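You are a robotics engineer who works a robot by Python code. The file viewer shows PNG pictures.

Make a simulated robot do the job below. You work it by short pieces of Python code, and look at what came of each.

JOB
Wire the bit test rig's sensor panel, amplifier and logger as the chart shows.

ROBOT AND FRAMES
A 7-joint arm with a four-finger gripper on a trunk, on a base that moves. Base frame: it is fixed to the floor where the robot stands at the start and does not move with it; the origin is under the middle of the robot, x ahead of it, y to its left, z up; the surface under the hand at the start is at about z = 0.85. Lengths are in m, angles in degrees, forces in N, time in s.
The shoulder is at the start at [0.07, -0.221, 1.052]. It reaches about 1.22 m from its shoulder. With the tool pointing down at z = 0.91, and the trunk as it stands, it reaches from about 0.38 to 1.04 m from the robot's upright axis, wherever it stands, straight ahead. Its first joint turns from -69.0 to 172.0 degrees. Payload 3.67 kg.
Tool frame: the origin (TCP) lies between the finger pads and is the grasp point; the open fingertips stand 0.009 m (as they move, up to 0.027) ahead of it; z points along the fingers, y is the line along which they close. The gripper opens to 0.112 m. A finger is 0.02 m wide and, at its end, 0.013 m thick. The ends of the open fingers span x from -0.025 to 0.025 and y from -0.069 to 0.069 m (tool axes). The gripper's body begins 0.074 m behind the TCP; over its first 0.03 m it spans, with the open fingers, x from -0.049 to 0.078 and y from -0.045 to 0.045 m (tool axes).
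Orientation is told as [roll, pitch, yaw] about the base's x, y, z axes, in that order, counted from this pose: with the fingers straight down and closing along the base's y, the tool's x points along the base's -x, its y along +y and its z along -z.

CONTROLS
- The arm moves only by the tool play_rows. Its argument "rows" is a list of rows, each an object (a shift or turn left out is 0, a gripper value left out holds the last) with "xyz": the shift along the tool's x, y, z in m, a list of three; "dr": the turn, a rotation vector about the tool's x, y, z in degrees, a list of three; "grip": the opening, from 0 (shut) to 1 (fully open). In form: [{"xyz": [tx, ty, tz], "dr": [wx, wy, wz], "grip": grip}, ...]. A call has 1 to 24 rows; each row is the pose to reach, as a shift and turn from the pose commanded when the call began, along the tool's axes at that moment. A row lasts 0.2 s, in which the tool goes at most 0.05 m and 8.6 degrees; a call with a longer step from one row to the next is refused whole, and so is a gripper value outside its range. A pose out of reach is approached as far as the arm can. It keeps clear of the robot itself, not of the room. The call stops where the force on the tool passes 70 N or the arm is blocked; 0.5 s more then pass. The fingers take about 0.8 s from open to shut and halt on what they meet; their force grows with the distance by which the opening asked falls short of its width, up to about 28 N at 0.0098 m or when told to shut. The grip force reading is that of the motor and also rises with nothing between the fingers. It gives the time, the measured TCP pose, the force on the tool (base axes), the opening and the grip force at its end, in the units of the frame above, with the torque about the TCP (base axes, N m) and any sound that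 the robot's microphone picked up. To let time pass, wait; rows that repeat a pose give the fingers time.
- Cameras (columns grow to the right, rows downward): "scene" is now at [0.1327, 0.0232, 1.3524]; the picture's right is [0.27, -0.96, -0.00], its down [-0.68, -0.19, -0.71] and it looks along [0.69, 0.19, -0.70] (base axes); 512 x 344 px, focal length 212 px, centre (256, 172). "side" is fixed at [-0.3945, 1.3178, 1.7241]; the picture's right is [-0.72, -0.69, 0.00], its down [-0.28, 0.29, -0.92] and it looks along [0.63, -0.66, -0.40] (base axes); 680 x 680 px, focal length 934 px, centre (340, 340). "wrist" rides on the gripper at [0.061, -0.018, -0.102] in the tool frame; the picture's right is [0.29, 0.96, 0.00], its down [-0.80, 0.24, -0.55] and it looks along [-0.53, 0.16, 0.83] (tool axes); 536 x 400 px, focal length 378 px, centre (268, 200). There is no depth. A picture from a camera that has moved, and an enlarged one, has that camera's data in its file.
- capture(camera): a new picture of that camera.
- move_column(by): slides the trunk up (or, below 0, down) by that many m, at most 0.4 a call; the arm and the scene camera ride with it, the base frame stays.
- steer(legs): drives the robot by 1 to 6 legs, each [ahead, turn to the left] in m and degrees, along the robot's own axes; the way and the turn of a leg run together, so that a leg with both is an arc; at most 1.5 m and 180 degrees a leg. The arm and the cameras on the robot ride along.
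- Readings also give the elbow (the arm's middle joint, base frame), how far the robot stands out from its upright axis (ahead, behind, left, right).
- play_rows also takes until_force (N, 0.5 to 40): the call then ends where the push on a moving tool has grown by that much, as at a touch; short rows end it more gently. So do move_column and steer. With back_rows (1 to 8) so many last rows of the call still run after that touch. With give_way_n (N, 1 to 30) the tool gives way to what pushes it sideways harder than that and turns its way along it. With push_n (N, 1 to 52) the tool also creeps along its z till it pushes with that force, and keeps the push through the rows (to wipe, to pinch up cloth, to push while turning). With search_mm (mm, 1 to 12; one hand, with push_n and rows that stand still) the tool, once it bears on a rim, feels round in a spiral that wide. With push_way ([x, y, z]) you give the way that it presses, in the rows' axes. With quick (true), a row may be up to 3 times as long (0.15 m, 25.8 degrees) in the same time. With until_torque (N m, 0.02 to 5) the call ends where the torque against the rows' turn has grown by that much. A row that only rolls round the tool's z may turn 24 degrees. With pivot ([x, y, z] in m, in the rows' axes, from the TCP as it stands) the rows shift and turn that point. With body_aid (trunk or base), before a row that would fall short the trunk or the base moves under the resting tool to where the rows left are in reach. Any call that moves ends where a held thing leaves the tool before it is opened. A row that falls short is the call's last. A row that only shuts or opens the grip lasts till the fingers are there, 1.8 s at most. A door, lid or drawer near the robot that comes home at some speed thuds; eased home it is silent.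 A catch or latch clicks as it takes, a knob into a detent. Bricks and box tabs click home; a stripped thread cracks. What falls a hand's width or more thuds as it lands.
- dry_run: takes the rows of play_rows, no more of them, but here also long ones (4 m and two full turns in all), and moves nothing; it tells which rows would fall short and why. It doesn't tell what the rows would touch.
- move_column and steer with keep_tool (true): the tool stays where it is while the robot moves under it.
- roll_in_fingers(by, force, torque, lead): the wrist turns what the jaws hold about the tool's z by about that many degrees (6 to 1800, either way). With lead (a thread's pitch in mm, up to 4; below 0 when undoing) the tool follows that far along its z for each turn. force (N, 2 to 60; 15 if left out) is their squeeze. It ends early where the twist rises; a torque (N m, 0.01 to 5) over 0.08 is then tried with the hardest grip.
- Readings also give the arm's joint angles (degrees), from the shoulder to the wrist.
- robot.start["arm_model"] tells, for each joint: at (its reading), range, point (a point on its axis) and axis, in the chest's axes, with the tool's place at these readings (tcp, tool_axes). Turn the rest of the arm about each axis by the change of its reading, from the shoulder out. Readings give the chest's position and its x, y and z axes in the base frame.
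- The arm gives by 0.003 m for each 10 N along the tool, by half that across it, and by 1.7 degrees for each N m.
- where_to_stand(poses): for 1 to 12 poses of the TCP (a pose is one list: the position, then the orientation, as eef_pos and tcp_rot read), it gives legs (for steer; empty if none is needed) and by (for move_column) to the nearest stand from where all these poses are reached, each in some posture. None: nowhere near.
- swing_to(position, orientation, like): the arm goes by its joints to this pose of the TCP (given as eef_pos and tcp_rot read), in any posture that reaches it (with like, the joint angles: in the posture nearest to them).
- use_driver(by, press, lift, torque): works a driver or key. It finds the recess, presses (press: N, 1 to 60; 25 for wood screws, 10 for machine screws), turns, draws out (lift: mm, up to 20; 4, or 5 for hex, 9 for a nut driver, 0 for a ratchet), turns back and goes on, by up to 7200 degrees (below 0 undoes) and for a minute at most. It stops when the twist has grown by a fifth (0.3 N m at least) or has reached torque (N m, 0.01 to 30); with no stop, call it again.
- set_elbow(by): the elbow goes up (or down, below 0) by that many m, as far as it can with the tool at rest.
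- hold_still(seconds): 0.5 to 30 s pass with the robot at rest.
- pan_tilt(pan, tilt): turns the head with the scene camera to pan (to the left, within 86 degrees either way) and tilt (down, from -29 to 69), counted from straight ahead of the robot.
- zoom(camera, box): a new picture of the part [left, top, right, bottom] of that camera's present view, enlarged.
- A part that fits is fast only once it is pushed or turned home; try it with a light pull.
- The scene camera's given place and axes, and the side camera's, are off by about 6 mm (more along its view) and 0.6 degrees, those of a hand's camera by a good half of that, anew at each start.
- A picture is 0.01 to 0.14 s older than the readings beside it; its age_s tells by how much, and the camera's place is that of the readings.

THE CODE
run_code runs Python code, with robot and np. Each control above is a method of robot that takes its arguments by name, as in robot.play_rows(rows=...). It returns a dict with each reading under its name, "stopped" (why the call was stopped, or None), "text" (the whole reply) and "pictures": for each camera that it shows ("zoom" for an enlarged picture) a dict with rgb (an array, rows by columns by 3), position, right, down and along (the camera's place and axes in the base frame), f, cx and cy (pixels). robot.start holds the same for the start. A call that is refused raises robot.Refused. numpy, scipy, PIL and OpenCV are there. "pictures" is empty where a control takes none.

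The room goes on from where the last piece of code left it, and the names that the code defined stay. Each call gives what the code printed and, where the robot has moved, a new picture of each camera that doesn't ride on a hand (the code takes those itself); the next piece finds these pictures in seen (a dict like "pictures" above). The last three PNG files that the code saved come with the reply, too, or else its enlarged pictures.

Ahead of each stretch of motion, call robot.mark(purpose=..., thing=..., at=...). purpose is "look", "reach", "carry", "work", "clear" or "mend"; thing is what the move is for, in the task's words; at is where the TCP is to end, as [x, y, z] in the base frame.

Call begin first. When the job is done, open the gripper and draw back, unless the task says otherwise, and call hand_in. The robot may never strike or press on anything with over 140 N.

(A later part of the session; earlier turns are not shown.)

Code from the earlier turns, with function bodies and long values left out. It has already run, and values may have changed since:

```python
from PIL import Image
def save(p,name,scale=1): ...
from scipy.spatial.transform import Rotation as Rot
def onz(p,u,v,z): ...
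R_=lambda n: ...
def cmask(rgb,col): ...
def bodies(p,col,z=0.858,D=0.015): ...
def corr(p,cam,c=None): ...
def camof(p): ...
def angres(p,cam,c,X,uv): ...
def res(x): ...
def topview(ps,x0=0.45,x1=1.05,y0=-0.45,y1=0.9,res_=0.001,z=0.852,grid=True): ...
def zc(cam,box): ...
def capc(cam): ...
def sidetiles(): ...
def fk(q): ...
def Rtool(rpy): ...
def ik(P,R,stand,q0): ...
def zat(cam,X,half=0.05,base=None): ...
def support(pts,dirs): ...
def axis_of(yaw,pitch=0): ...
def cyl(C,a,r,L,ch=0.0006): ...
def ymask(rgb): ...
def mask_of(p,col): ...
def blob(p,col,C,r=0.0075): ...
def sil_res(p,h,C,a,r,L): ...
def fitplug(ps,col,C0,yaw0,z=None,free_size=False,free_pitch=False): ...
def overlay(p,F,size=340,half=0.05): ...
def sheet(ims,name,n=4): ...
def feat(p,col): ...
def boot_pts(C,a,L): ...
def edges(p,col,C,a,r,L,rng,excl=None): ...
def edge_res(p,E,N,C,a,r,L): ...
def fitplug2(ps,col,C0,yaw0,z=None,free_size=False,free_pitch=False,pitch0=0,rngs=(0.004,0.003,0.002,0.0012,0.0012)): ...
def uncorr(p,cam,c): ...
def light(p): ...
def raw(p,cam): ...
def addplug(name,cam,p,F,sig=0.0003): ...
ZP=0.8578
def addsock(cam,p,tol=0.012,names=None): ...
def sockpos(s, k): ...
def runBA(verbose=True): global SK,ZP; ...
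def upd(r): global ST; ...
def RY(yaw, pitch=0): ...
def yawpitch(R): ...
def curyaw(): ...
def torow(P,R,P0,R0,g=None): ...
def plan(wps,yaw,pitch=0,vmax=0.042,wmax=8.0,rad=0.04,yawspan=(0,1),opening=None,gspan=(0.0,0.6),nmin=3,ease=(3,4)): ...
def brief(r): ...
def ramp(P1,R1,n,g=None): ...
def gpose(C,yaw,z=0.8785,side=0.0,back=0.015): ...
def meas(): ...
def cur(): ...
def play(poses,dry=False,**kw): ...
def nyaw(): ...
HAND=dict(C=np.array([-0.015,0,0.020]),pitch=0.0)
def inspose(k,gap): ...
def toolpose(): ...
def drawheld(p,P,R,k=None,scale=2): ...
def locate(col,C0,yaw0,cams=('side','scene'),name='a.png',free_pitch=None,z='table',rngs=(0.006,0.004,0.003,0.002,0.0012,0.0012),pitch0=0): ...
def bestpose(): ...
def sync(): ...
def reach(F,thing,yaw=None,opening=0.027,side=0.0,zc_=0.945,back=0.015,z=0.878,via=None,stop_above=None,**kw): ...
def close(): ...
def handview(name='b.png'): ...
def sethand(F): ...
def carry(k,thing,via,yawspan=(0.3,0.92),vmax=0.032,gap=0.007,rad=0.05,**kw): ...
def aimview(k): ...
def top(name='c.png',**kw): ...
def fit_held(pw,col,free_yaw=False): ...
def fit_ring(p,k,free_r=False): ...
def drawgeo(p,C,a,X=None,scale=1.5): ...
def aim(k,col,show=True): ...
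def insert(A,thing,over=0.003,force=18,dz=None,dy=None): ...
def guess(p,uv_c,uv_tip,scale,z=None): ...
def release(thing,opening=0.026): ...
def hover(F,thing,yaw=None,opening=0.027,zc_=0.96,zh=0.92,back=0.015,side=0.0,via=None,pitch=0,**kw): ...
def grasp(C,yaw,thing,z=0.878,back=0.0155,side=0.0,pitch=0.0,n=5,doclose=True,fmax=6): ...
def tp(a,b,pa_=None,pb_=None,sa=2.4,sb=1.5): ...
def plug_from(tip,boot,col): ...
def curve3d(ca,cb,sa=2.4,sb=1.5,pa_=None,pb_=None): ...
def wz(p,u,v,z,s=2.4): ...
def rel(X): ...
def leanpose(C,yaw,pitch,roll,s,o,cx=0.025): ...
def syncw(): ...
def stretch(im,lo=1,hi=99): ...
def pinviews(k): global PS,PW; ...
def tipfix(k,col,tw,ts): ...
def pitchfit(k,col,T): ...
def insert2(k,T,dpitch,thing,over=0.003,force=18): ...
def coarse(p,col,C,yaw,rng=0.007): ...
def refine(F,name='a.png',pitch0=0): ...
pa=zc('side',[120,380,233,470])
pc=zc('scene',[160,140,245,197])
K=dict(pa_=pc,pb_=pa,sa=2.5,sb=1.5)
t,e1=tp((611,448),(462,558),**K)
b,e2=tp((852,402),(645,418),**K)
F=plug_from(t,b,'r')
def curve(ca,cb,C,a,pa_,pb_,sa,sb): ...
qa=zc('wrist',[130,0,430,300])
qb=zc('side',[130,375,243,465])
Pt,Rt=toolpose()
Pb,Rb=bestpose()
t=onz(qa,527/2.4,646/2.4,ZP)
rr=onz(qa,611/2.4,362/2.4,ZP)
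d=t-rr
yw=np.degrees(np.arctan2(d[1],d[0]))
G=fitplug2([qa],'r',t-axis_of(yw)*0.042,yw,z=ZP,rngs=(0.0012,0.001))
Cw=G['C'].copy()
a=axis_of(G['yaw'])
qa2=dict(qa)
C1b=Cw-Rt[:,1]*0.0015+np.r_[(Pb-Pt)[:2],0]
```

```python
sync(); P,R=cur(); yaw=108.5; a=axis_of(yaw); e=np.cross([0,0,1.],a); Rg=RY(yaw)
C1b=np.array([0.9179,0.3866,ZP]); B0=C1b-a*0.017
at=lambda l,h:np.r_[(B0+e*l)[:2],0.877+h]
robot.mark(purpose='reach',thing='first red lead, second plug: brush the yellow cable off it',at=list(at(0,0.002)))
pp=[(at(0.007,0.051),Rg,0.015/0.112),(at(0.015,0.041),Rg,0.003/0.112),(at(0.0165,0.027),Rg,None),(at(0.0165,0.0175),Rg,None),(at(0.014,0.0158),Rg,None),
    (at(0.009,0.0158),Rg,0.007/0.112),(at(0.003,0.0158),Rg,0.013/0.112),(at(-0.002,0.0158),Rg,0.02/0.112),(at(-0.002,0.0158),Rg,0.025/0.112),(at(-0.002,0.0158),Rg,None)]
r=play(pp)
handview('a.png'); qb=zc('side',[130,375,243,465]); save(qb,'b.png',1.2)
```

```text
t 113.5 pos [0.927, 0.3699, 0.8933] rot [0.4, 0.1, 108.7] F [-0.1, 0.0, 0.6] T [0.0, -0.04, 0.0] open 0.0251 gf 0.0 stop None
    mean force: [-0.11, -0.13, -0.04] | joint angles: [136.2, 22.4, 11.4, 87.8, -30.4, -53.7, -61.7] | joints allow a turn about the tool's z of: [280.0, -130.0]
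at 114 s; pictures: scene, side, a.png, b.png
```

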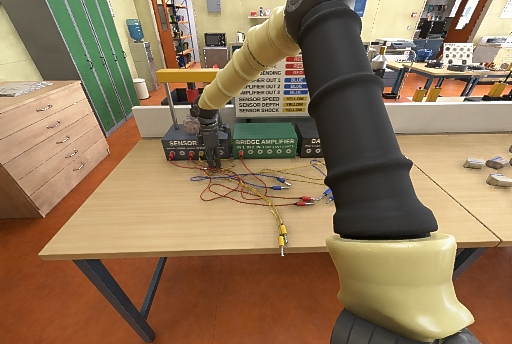

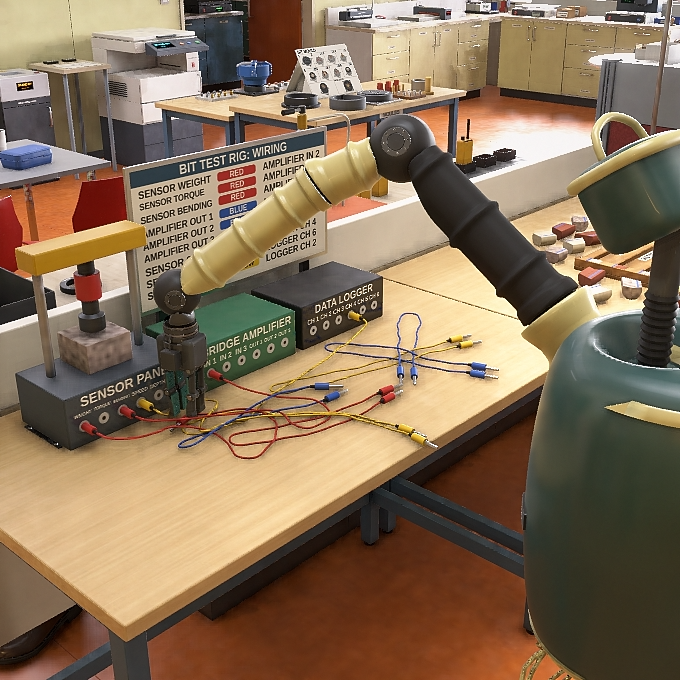

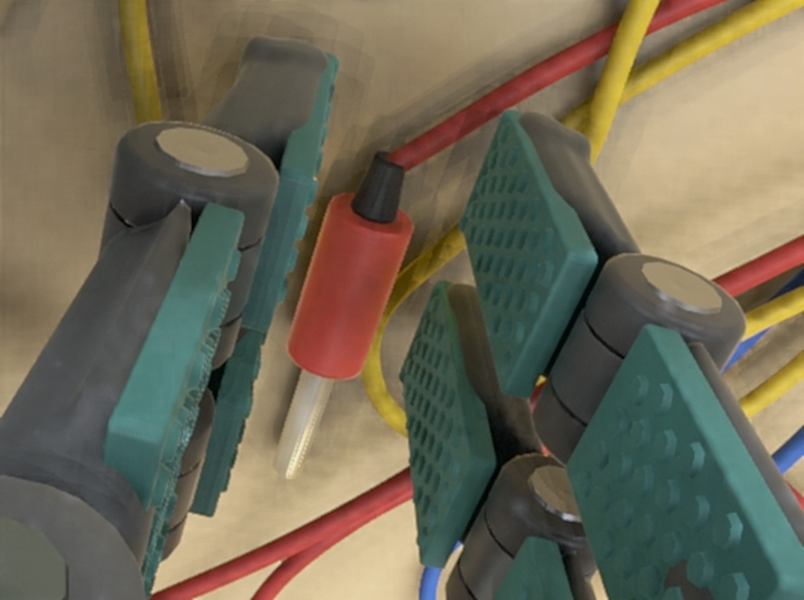

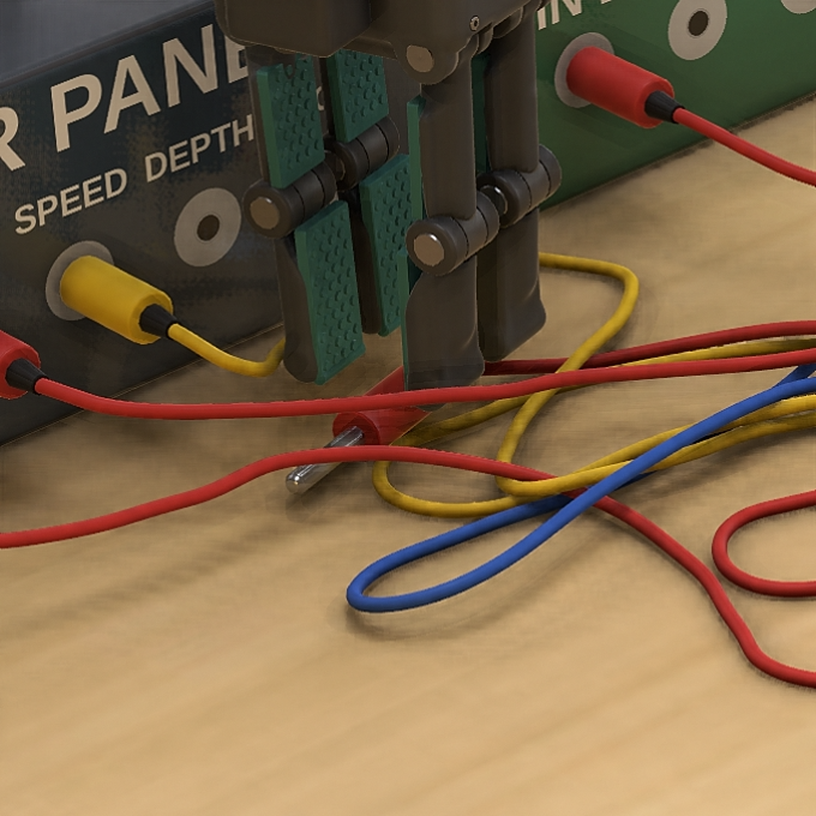

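```python
G=refine(dict(C=C1b,yaw=108.5,col='r'),name='c.png')
sync(); P,R=cur()
Pg,Rg=leanpose(G['C'],G['yaw'],0,8,0.008,0.0038,cx=-0.025); Pg=Pg-Rg[:,1]*0.002
robot.mark(purpose='reach',thing='first red lead, second plug (for AMPLIFIER IN 2)',at=list(Pg))
r=play(ramp(Pg,Rg,4,g=0.0225/0.112)+[(Pg,Rg,None)])
if np.linalg.norm(r['ft_force'])<7:
    r=close(); P,R=bestpose(); c=R.T@(G['C']-P); print(c); HAND['C']=np.array([c[0],0,c[2]]); HAND['pitch']=0.0
handview('a.png'); qb=zc('side',[130,375,243,465]); save(qb,'b.png',1.2)
```

```text
refined [0.9193 0.3862 0.8569] yaw 108.8 rms 0.11 [78] shift [ 0.0014 -0.0004 -0.    ] in tool [-0.0166  0.0003  0.0367]
t 114.7 pos [0.9309, 0.3715, 0.8789] rot [7.3, 0.1, 108.6] F [2.0, 1.0, 3.1] T [-0.02, -0.06, 0.04] open 0.0224 gf 0.6 stop None
    joint angles: [132.0, 23.0, 13.3, 82.2, -27.4, -61.7, -64.7] | joints allow a turn about the tool's z of: [290.0, -120.0]
t 115.5 pos [0.9308, 0.372, 0.8786] rot [7.8, -0.2, 108.6] F [-0.7, -0.3, 0.6] T [-0.06, -0.01, 0.01] open 0.0147 gf 27.7 stop None
    mean force: [0.06, 0.33, 1.53] | joint angles: [131.8, 23.1, 13.5, 81.9, -27.2, -62.2, -64.9] | joints allow a turn about the tool's z of: [290.0, -120.0]
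[-0.0162  0.0017  0.0232]
at 116 s; pictures: scene, side, c.png, a.png, b.png
```

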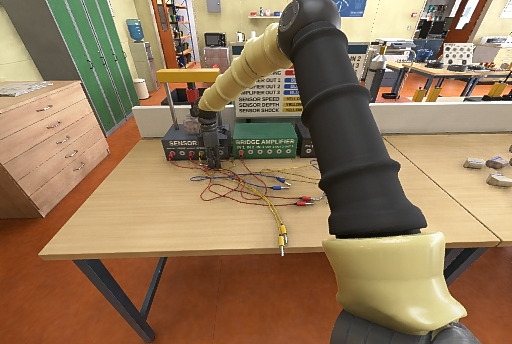

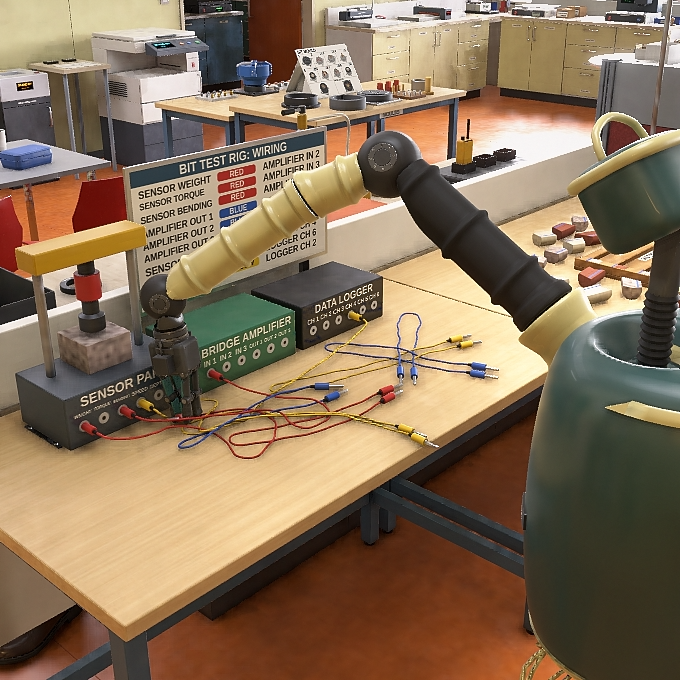

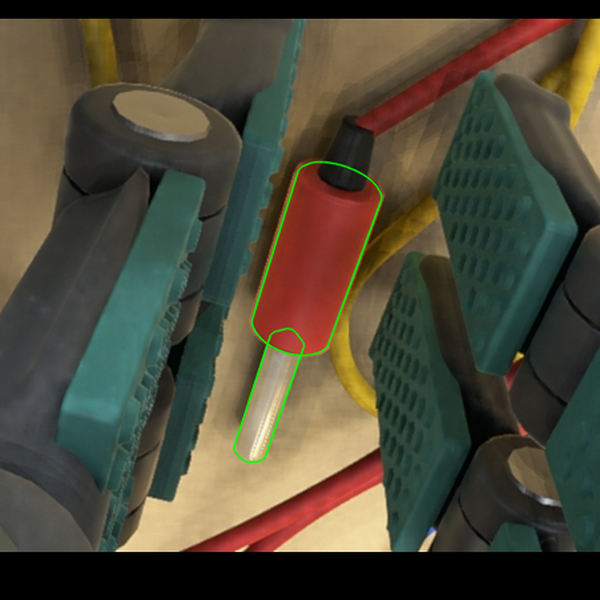

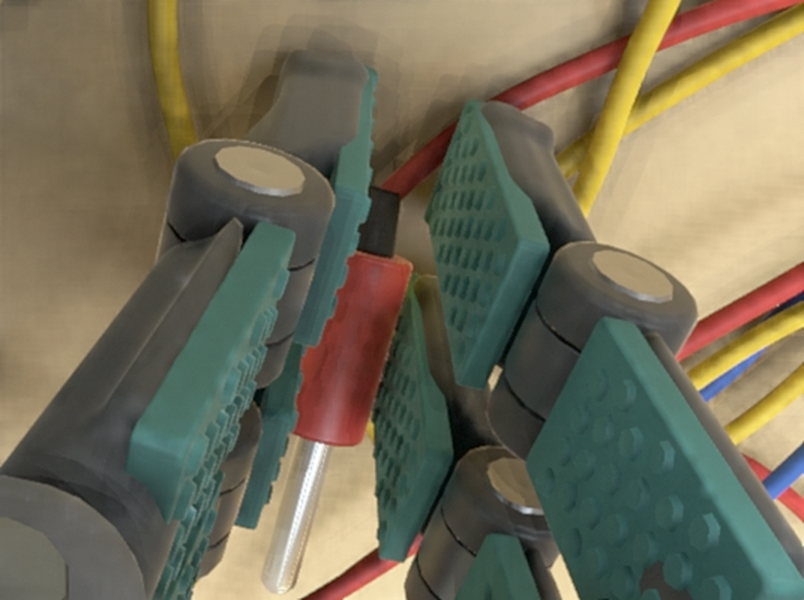

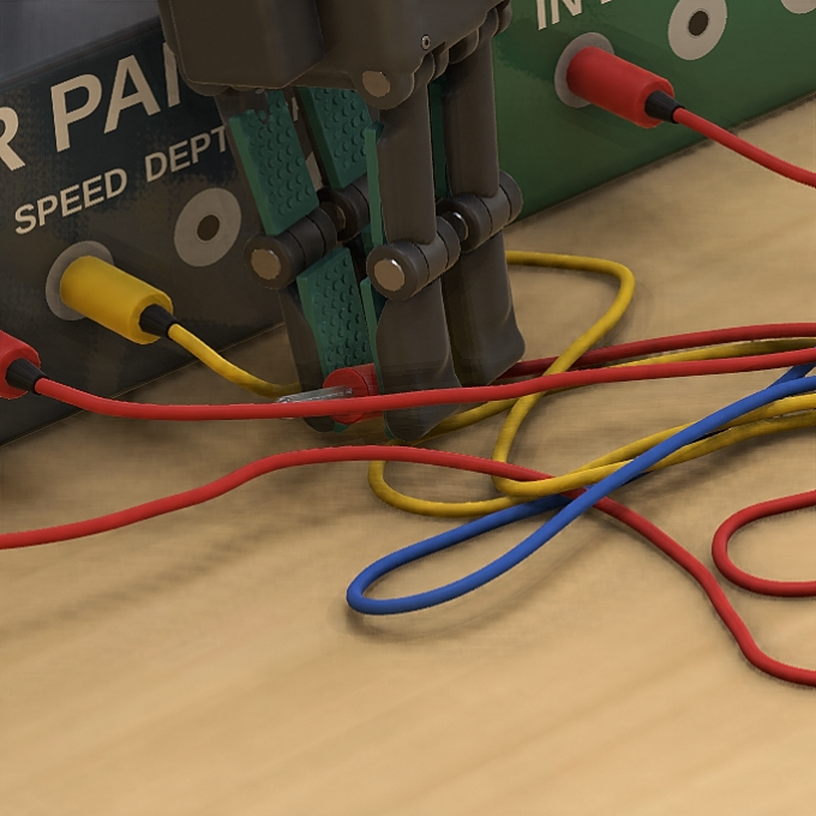

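```python
P,R=cur(); corner=P+R@[-0.025,0,0.027]; a=axis_of(G['yaw'])
R2=Rot.from_rotvec(a*np.radians(9)).as_matrix()@RY(G['yaw'],-5); P2=corner-a*0.002+[0,0,0.0003]-R2@[-0.025,0,0.027]
robot.mark(purpose='mend',thing='first red lead, second plug: let it lie flat and regrip',at=list(P2))
r=play([(P,R,0.020/0.112),(P2,R2,None),(P2,R2,None),(P2,R2,None)])
handview('a.png'); qb=zc('side',[130,375,243,465]); save(qb,'b.png',1.2)
```

```text
t 117.1 pos [0.9324, 0.3715, 0.8814] rot [8.7, 4.7, 109.3] F [-0.3, -0.6, 2.0] T [-0.01, -0.03, -0.01] open 0.0205 gf 0.1 stop None
    mean force: [-0.16, -0.25, 1.37] | joint angles: [131.3, 20.2, 12.2, 80.5, -28.4, -64.9, -64.1] | joints allow a turn about the tool's z of: [280.0, -120.0]
at 117 s; pictures: scene, side, a.png, b.png
```

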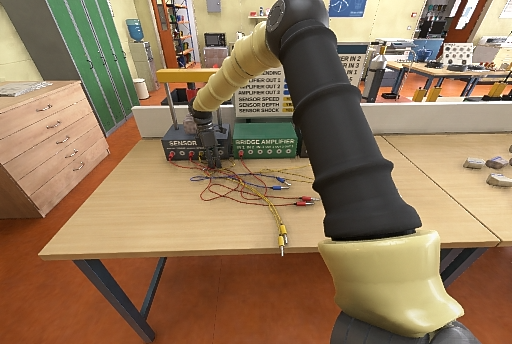

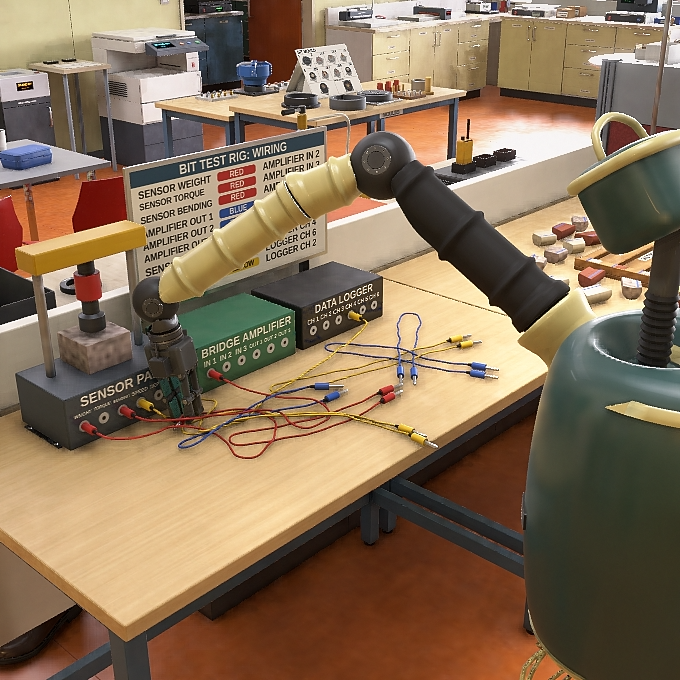

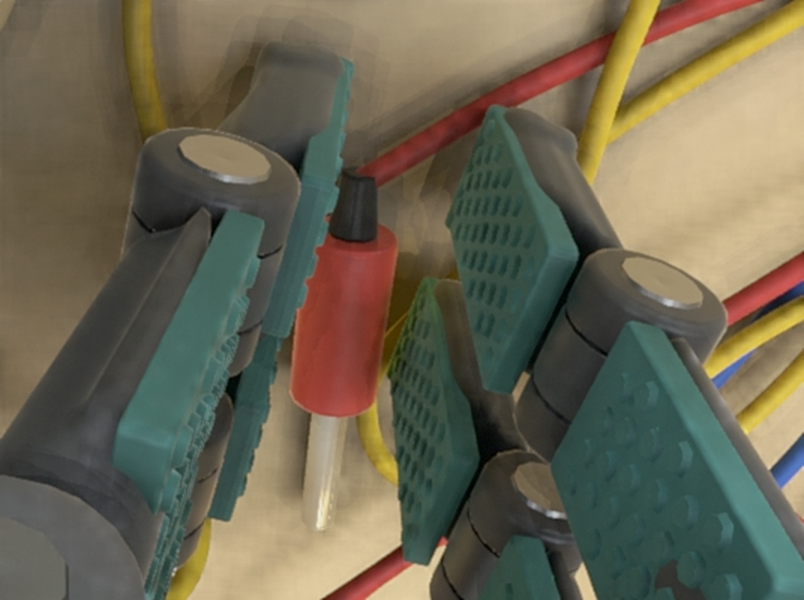

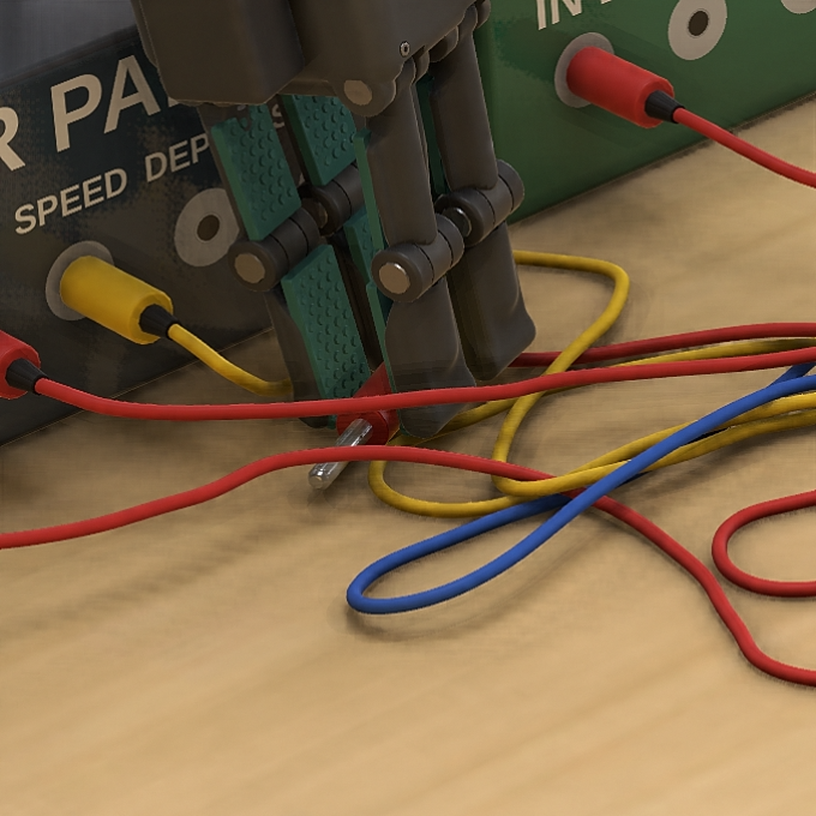

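```python
Pt,Rt=toolpose(); qa=zc('wrist',[170,60,400,300])
t=onz(qa,319/1.5,517/1.5,ZP); b=onz(qa,358/1.5,176/1.5,ZP); G2=plug_from(t,b,'r')
G2=fitplug2([qa],'r',t-axis_of(G2['yaw'])*0.042,G2['yaw'],z=ZP,rngs=(0.002,0.0015,0.001,0.001)); G2.pop('H'); c=Rt.T@(G2['C']-Pt); print(G2['yaw'],c)
P,R=cur(); sh=np.clip(c[0]+0.0195,0,0.005); P1=P-a*sh; print(sh)
r=play(([(P1,R,None)] if sh>0.0007 else [])+[(P1,R,0.0)])
P,R=bestpose(); HAND['C']=np.array([c[0]-sh,0,c[2]]); HAND['pitch']=5.0; print(HAND)
Pt,Rt=toolpose(); pw=zat('wrist',Pt+Rt@HAND['C']+a*0.016,0.032); x,(C,aa),n,e=fit_held(pw,'r'); print(x,n,e)
Image.fromarray(drawgeo(pw,C,aa)).save('a.png')
```

```text
len 0.0671 [0.9214 0.3852 0.8569] yaw 119.6 pitch 0.0
119.05610511025866 [-0.0159  0.0009  0.0253]
0.0035719339042883796
t 117.8 pos [0.9336, 0.3693, 0.8814] rot [8.7, 4.9, 109.5] F [-0.3, 0.2, 0.9] T [-0.05, -0.09, 0.04] open 0.015 gf 27.9 stop None
    joint angles: [131.4, 20.3, 12.1, 80.6, -28.5, -64.9, -64.2] | joints allow a turn about the tool's z of: [290.0, -120.0]
{'C': array([-0.0195,  0.    ,  0.0253]), 'pitch': 5.0}
[-0.0187  0.0019  0.    ] 41 6.988560700339741e-05
at 118 s; pictures: scene, side, a.png
```

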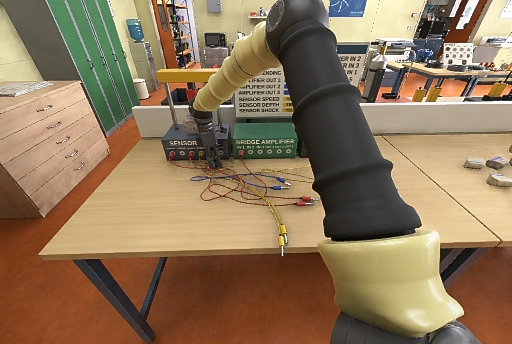

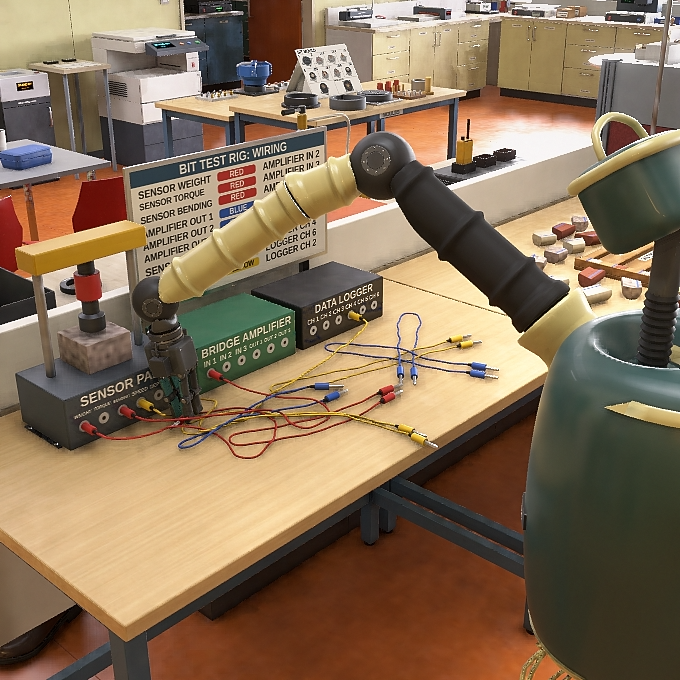

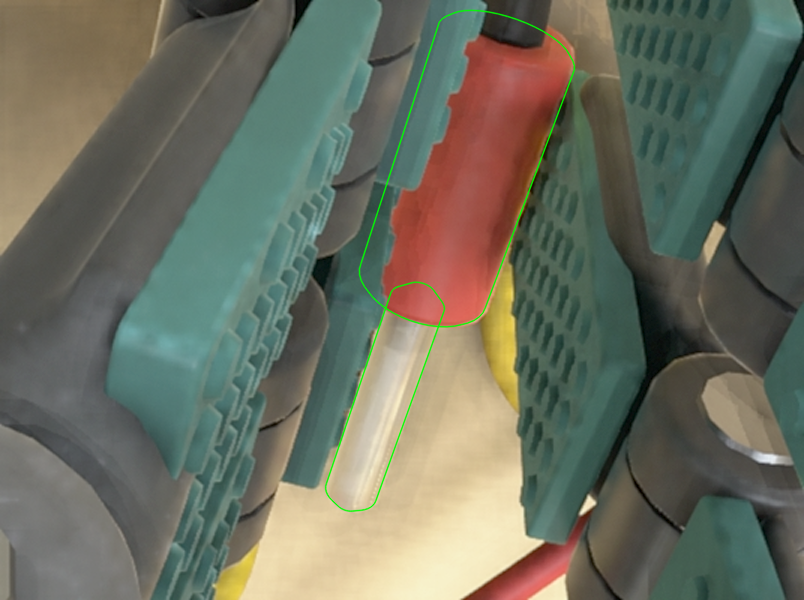

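```python
_plan0=plan
def plan(wps,yaw,pitch=0,**kw):
    P0,R0=cur(); y0,p0=curyaw(); rv=Rot.from_matrix(RY(y0,p0).T@R0).as_rotvec()
    pp=_plan0(wps,yaw,pitch,**kw); n=len(pp); out=[]
    for i,(P,R,g) in enumerate(pp):
        f=np.clip(((i+1)/n-0.08)/0.4,0,1); out.append((P,R@Rot.from_rotvec(rv*(1-f)).as_matrix(),g))
    return out
HAND['C']=np.array([-0.0185,0,0.0243])
sync(); P,R=cur()
r=carry('A2','first red lead, second plug to AMPLIFIER IN 2',[P-a*0.018+[-0.004,0,0.008],[0.925,0.325,0.942],[0.91,0.225,0.942]],yawspan=(0.22,0.88),vmax=0.024,rad=0.03)
A=aim('A2','r'); top()
```

```text
t 122.3 pos [0.9245, 0.217, 0.9121] rot [0.1, 5.0, 1.3] F [-0.2, 0.5, 0.7] T [0.0, -0.01, 0.03] open 0.015 gf 27.2 stop None
    joint angles: [143.1, 13.5, -16.0, 94.1, 0.4, -51.8, 12.6] | joints allow a turn about the tool's z of: [200.0, -230.0]
held [-0.0179  0.0014] 41 0.08 ring [ 0.0021 -0.0017] 40 | dy 0.0001 (model -0.0006) dz 0.0026 gap 0.0085 yaw/pitch [ 1.3 -5. ]
at 122 s; pictures: scene, side, a.png, c.png
```

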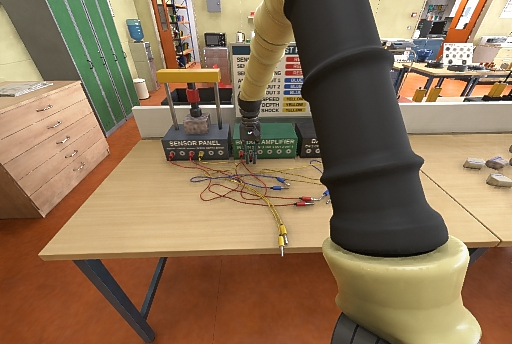

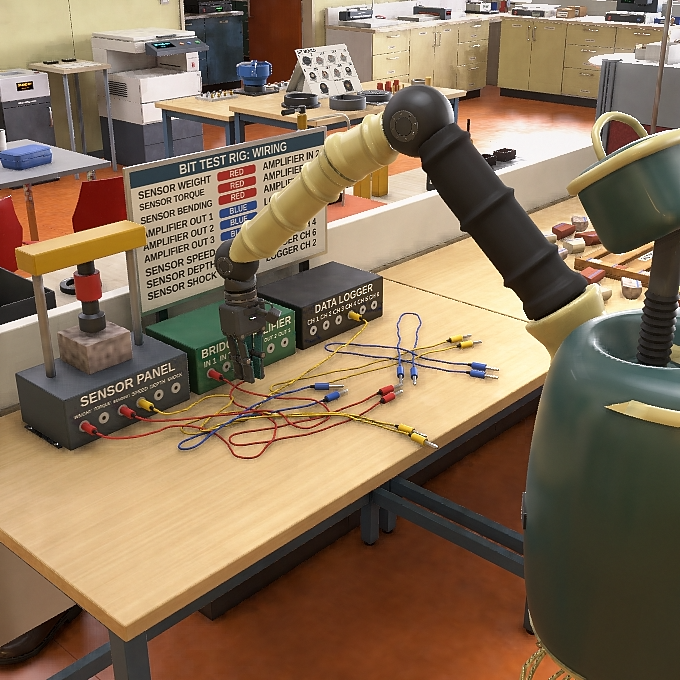

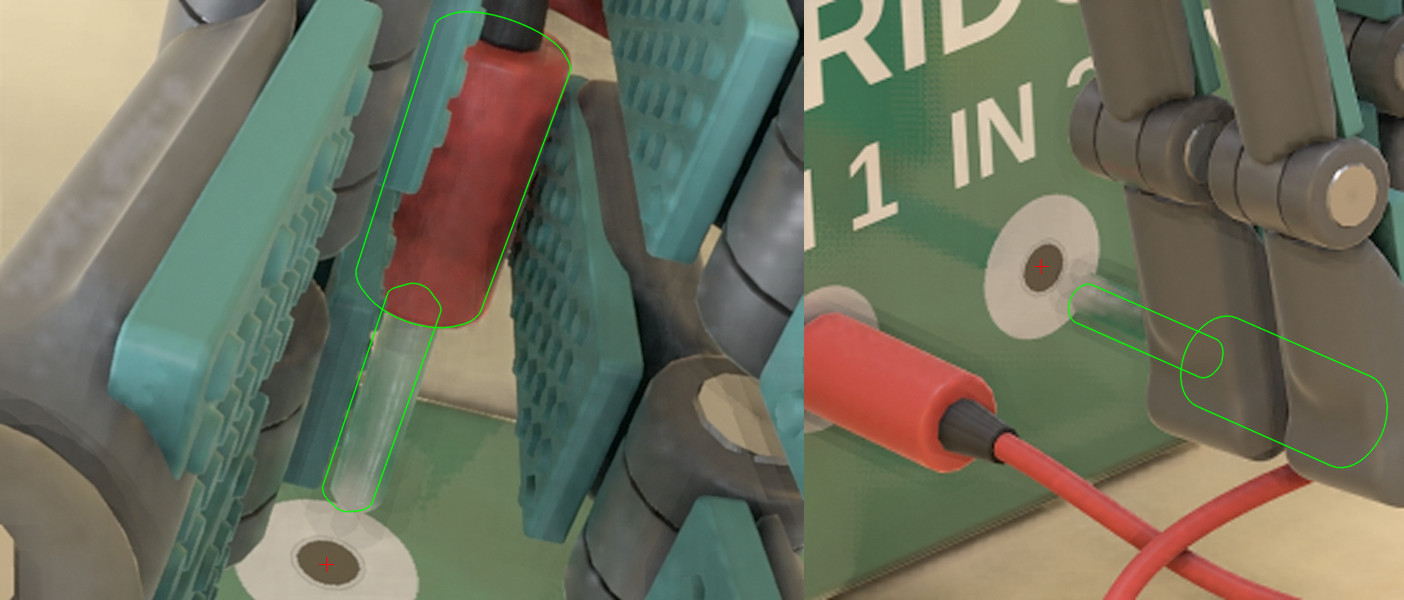

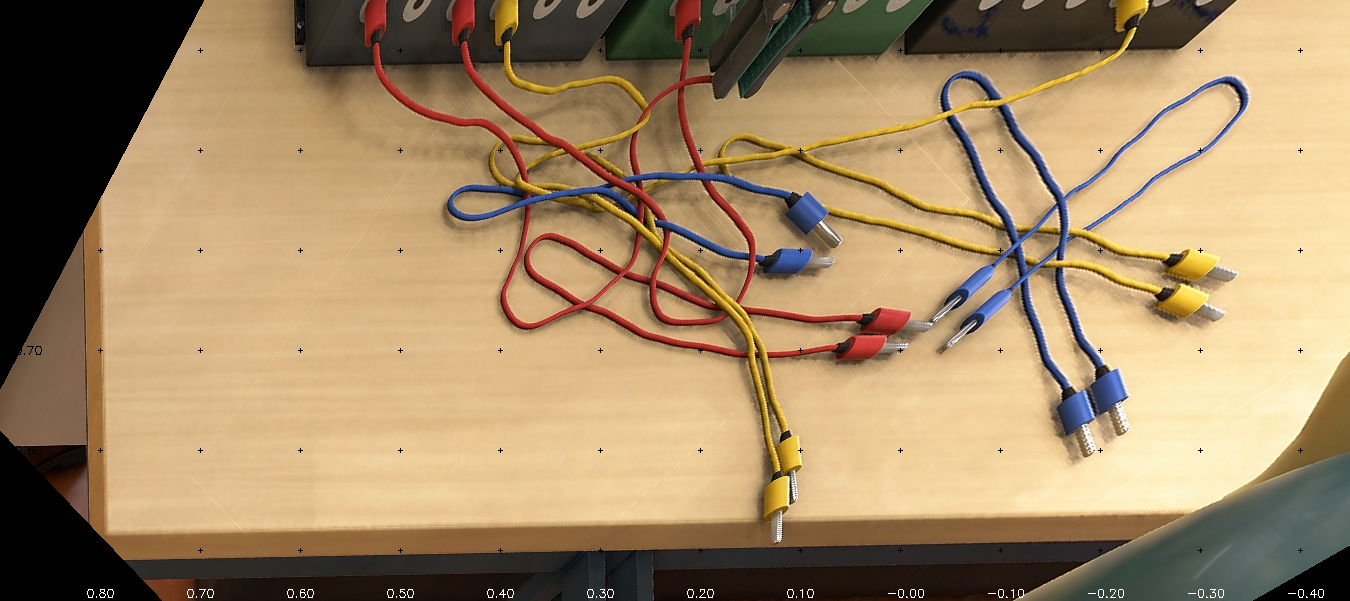

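```python
pinviews('A2')
```

```text
at 122 s; pictures: a.png, b.png
```

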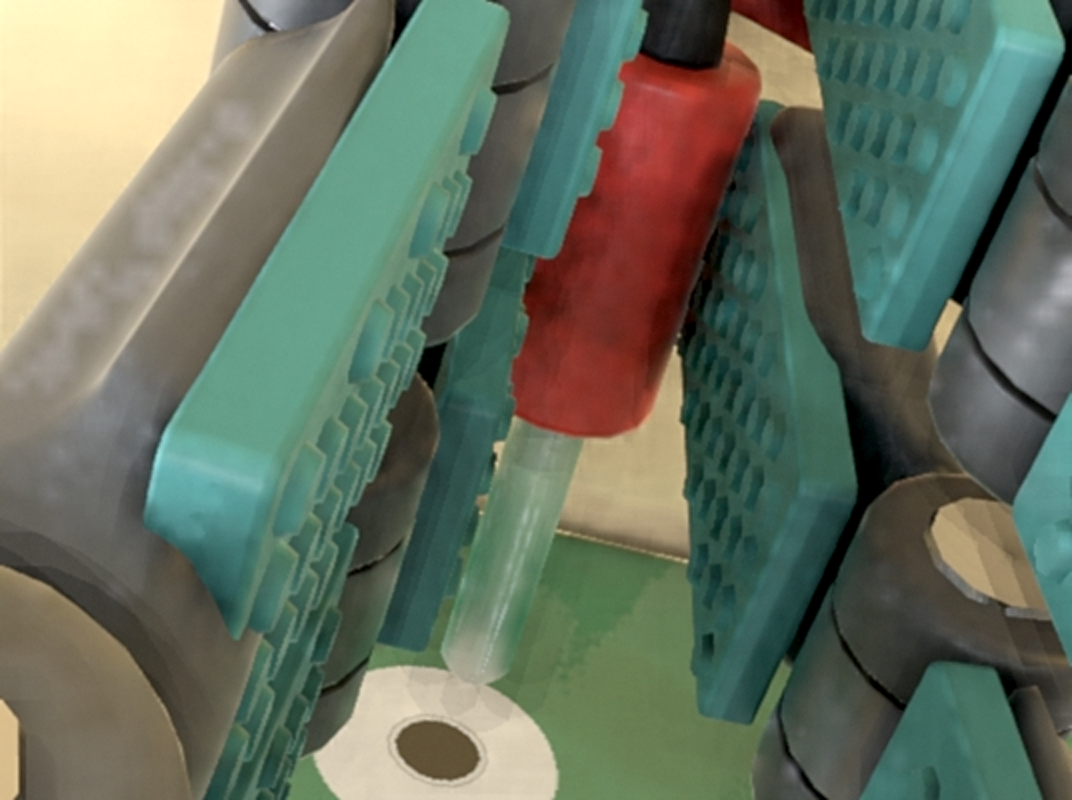

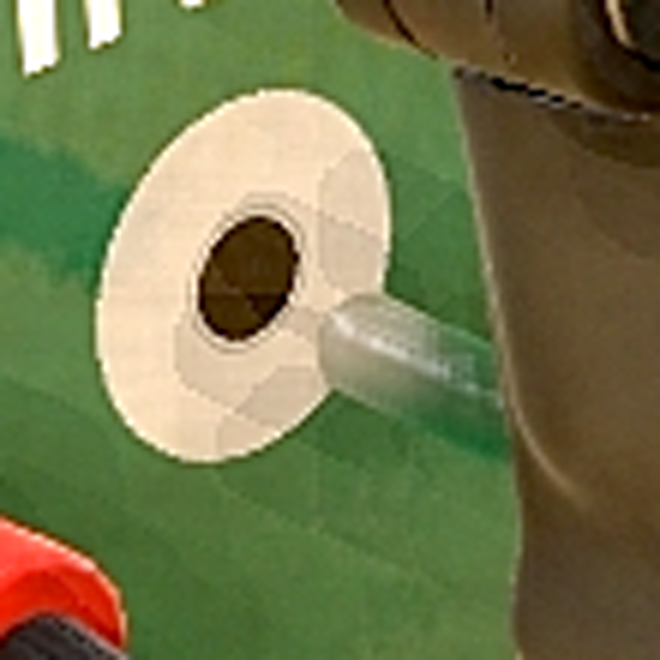

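```python
T=tipfix('A2','r',(475,651),(369,344))
x=pitchfit('A2','r',T)
dp=-float(np.clip((x[1]+HAND['pitch']-5)/2,-2,2)); print(dp)
r=insert2('A2',T,dp,'push red plug into AMPLIFIER IN 2')
handview('b.png')
pa=zc('side',[290,360,450,470]); save(pa,'a.png',1.5)
pc=zc('scene',[245,165,355,262]); save(pc,'c.png',2.5)
```

```text
tip rel socket [-0.0115  0.0005 -0.0005] miss 0.0001 centre-tip 0.0419 pitch in hand 6.4 held x -0.01778100397739411
yaw,pitch [1.3955 1.3428]
-1.3669148861771365
t 125.1 pos [0.9614, 0.2164, 0.9138] rot [-0.1, 6.5, 1.1] F [-11.1, 0.2, -1.7] T [-0.05, 0.29, -0.06] open 0.015 gf 27.7 stop None
    joint angles: [139.5, 15.1, -15.7, 86.5, 0.6, -57.1, 12.0] | joints allow a turn about the tool's z of: [200.0, -220.0] | heard: snap
went 0.0375 of 0.0385
at 125 s; pictures: scene, side, b.png, a.png, c.png
```

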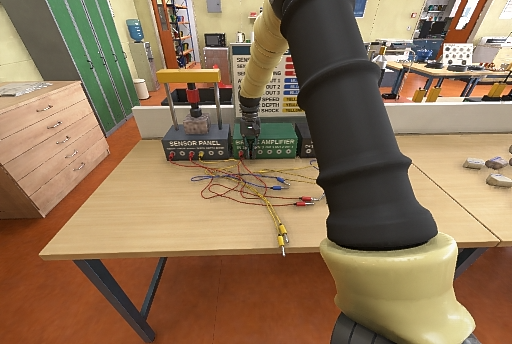

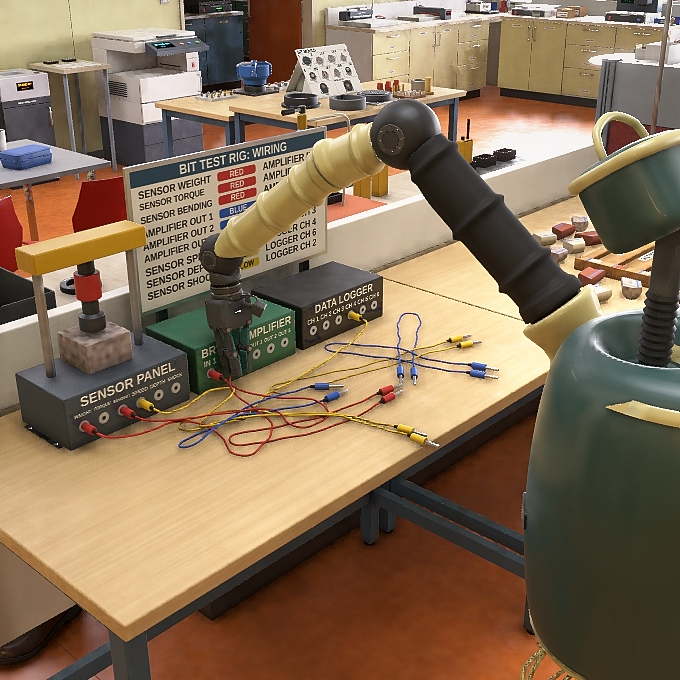

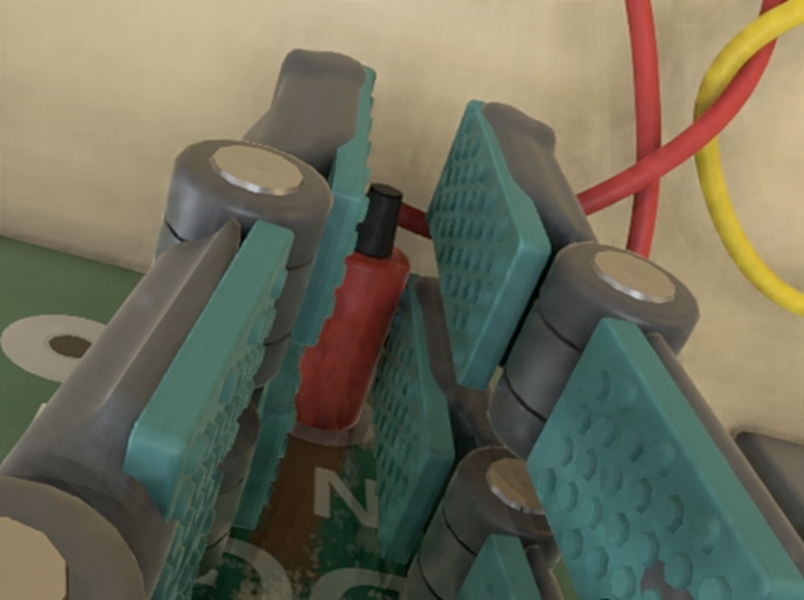

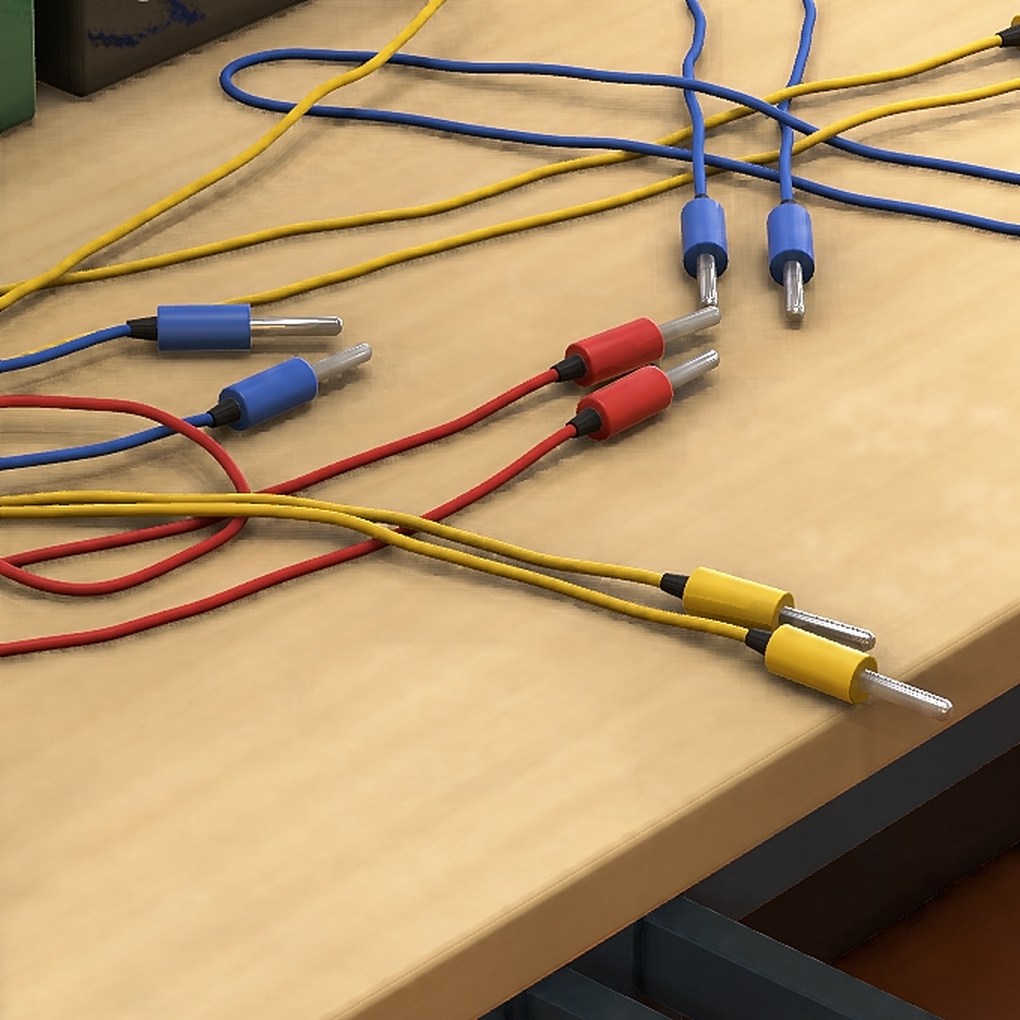

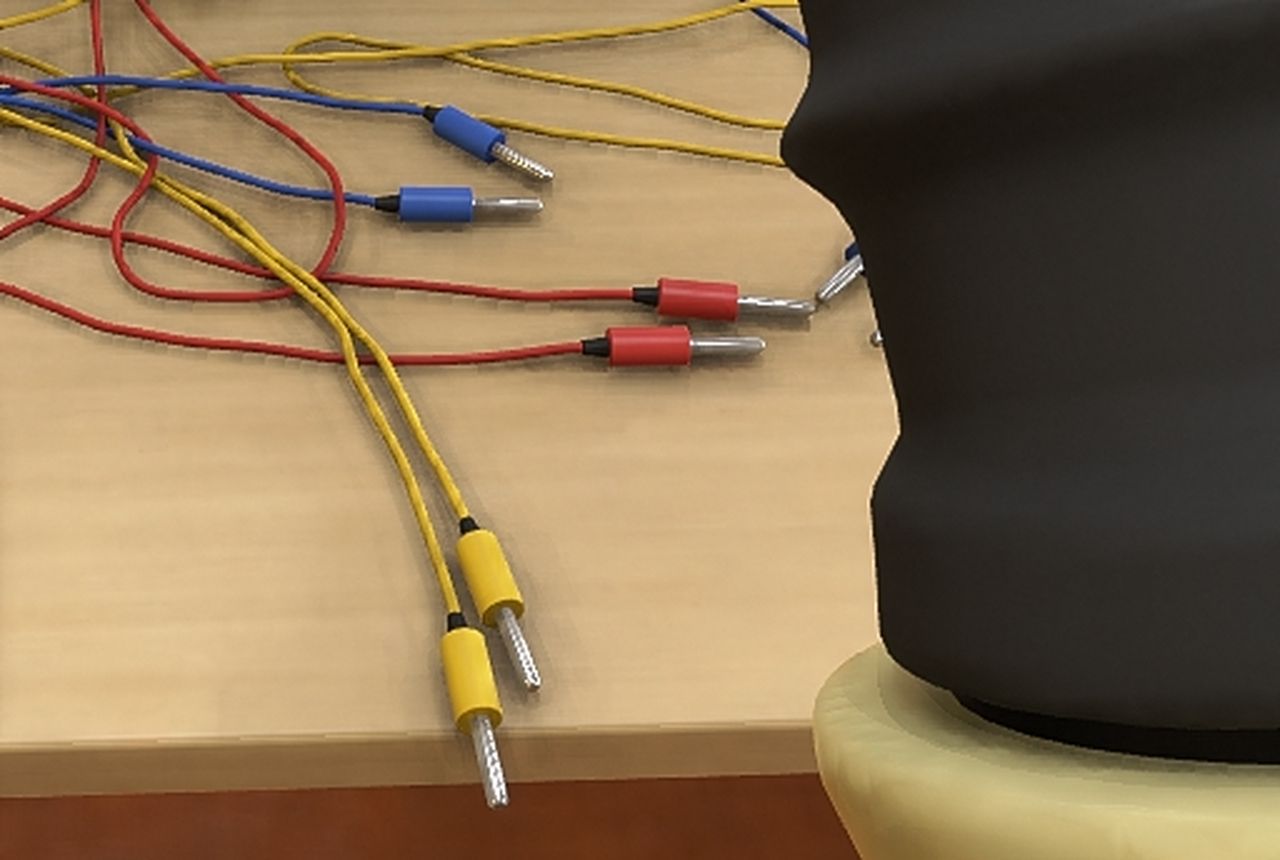

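```python
K=dict(pa_=pc,pb_=pa,sa=2.5,sb=1.5)
t,e1=tp((532,680),(866,640),**K); b,e2=tp((467,520),(663,582),**K); print(e1,e2); Fa=plug_from(t,b,'y')
t,e1=tp((498,797),(942,709),**K); b,e2=tp((455,615),(748,636),**K); print(e1,e2); Fb=plug_from(t,b,'y')
Fa=locate('y',Fa['C'][:2],Fa['yaw'],rngs=(0.002,0.0015,0.001),free_pitch=False); Fb=locate('y',Fb['C'][:2],Fb['yaw'],rngs=(0.002,0.0015,0.001),name='b.png',free_pitch=False)
a=axis_of(Fa['yaw']); e=np.cross([0,0,1.],a)
for q in [(455,615),(443,560),(430,515),(415,470),(395,430)]:
    X=onz(pc,q[0]/2.5,q[1]/2.5,0.854)-Fa['C']; print('Y2b cable s,l',round(X@a*1e3),round(X@e*1e3))
for q in [(467,520),(445,485),(420,445),(400,400)]:
    X=onz(pc,q[0]/2.5,q[1]/2.5,0.854)-Fa['C']; print('own cable s,l',round(X@a*1e3),round(X@e*1e3))
P0,R0=cur(); yw=Fa['yaw']%360; Pg,Rg=gpose(Fa['C'],yw,0.878)
rows=[torow(P0+(Pg+[0,0,0.06]-P0)*t,RY(yw*t),P0,R0) for t in np.linspace(0.1,1,10)]+[torow(Pg,Rg,P0,R0)]
print(robot.dry_run(rows=rows)['text'])
```

```text
0.9 0.4
len 0.0676 [0.5885 0.1192 0.8563] yaw -168.3 pitch 0.6
0.6 0.1
len 0.0671 [0.5482 0.1303 0.8566] yaw -174.7 pitch -0.1
y [0.588  0.1199 0.8569] yaw -168.8 pitch 0.0 rms 0.20 [67, 73]
y [0.549  0.1304 0.8569] yaw -178.4 pitch 0.0 rms 0.15 [50, 44]
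Y2b cable s,l 10 -15
Y2b cable s,l -13 -12
Y2b cable s,l -33 -11
Y2b cable s,l -54 -10
Y2b cable s,l -74 -12
own cable s,l -28 1
own cable s,l -45 -2
own cable s,l -65 -5
own cable s,l -88 -6
every row is in reach
at 125 s; pictures: scene, side, a.png, b.png
```

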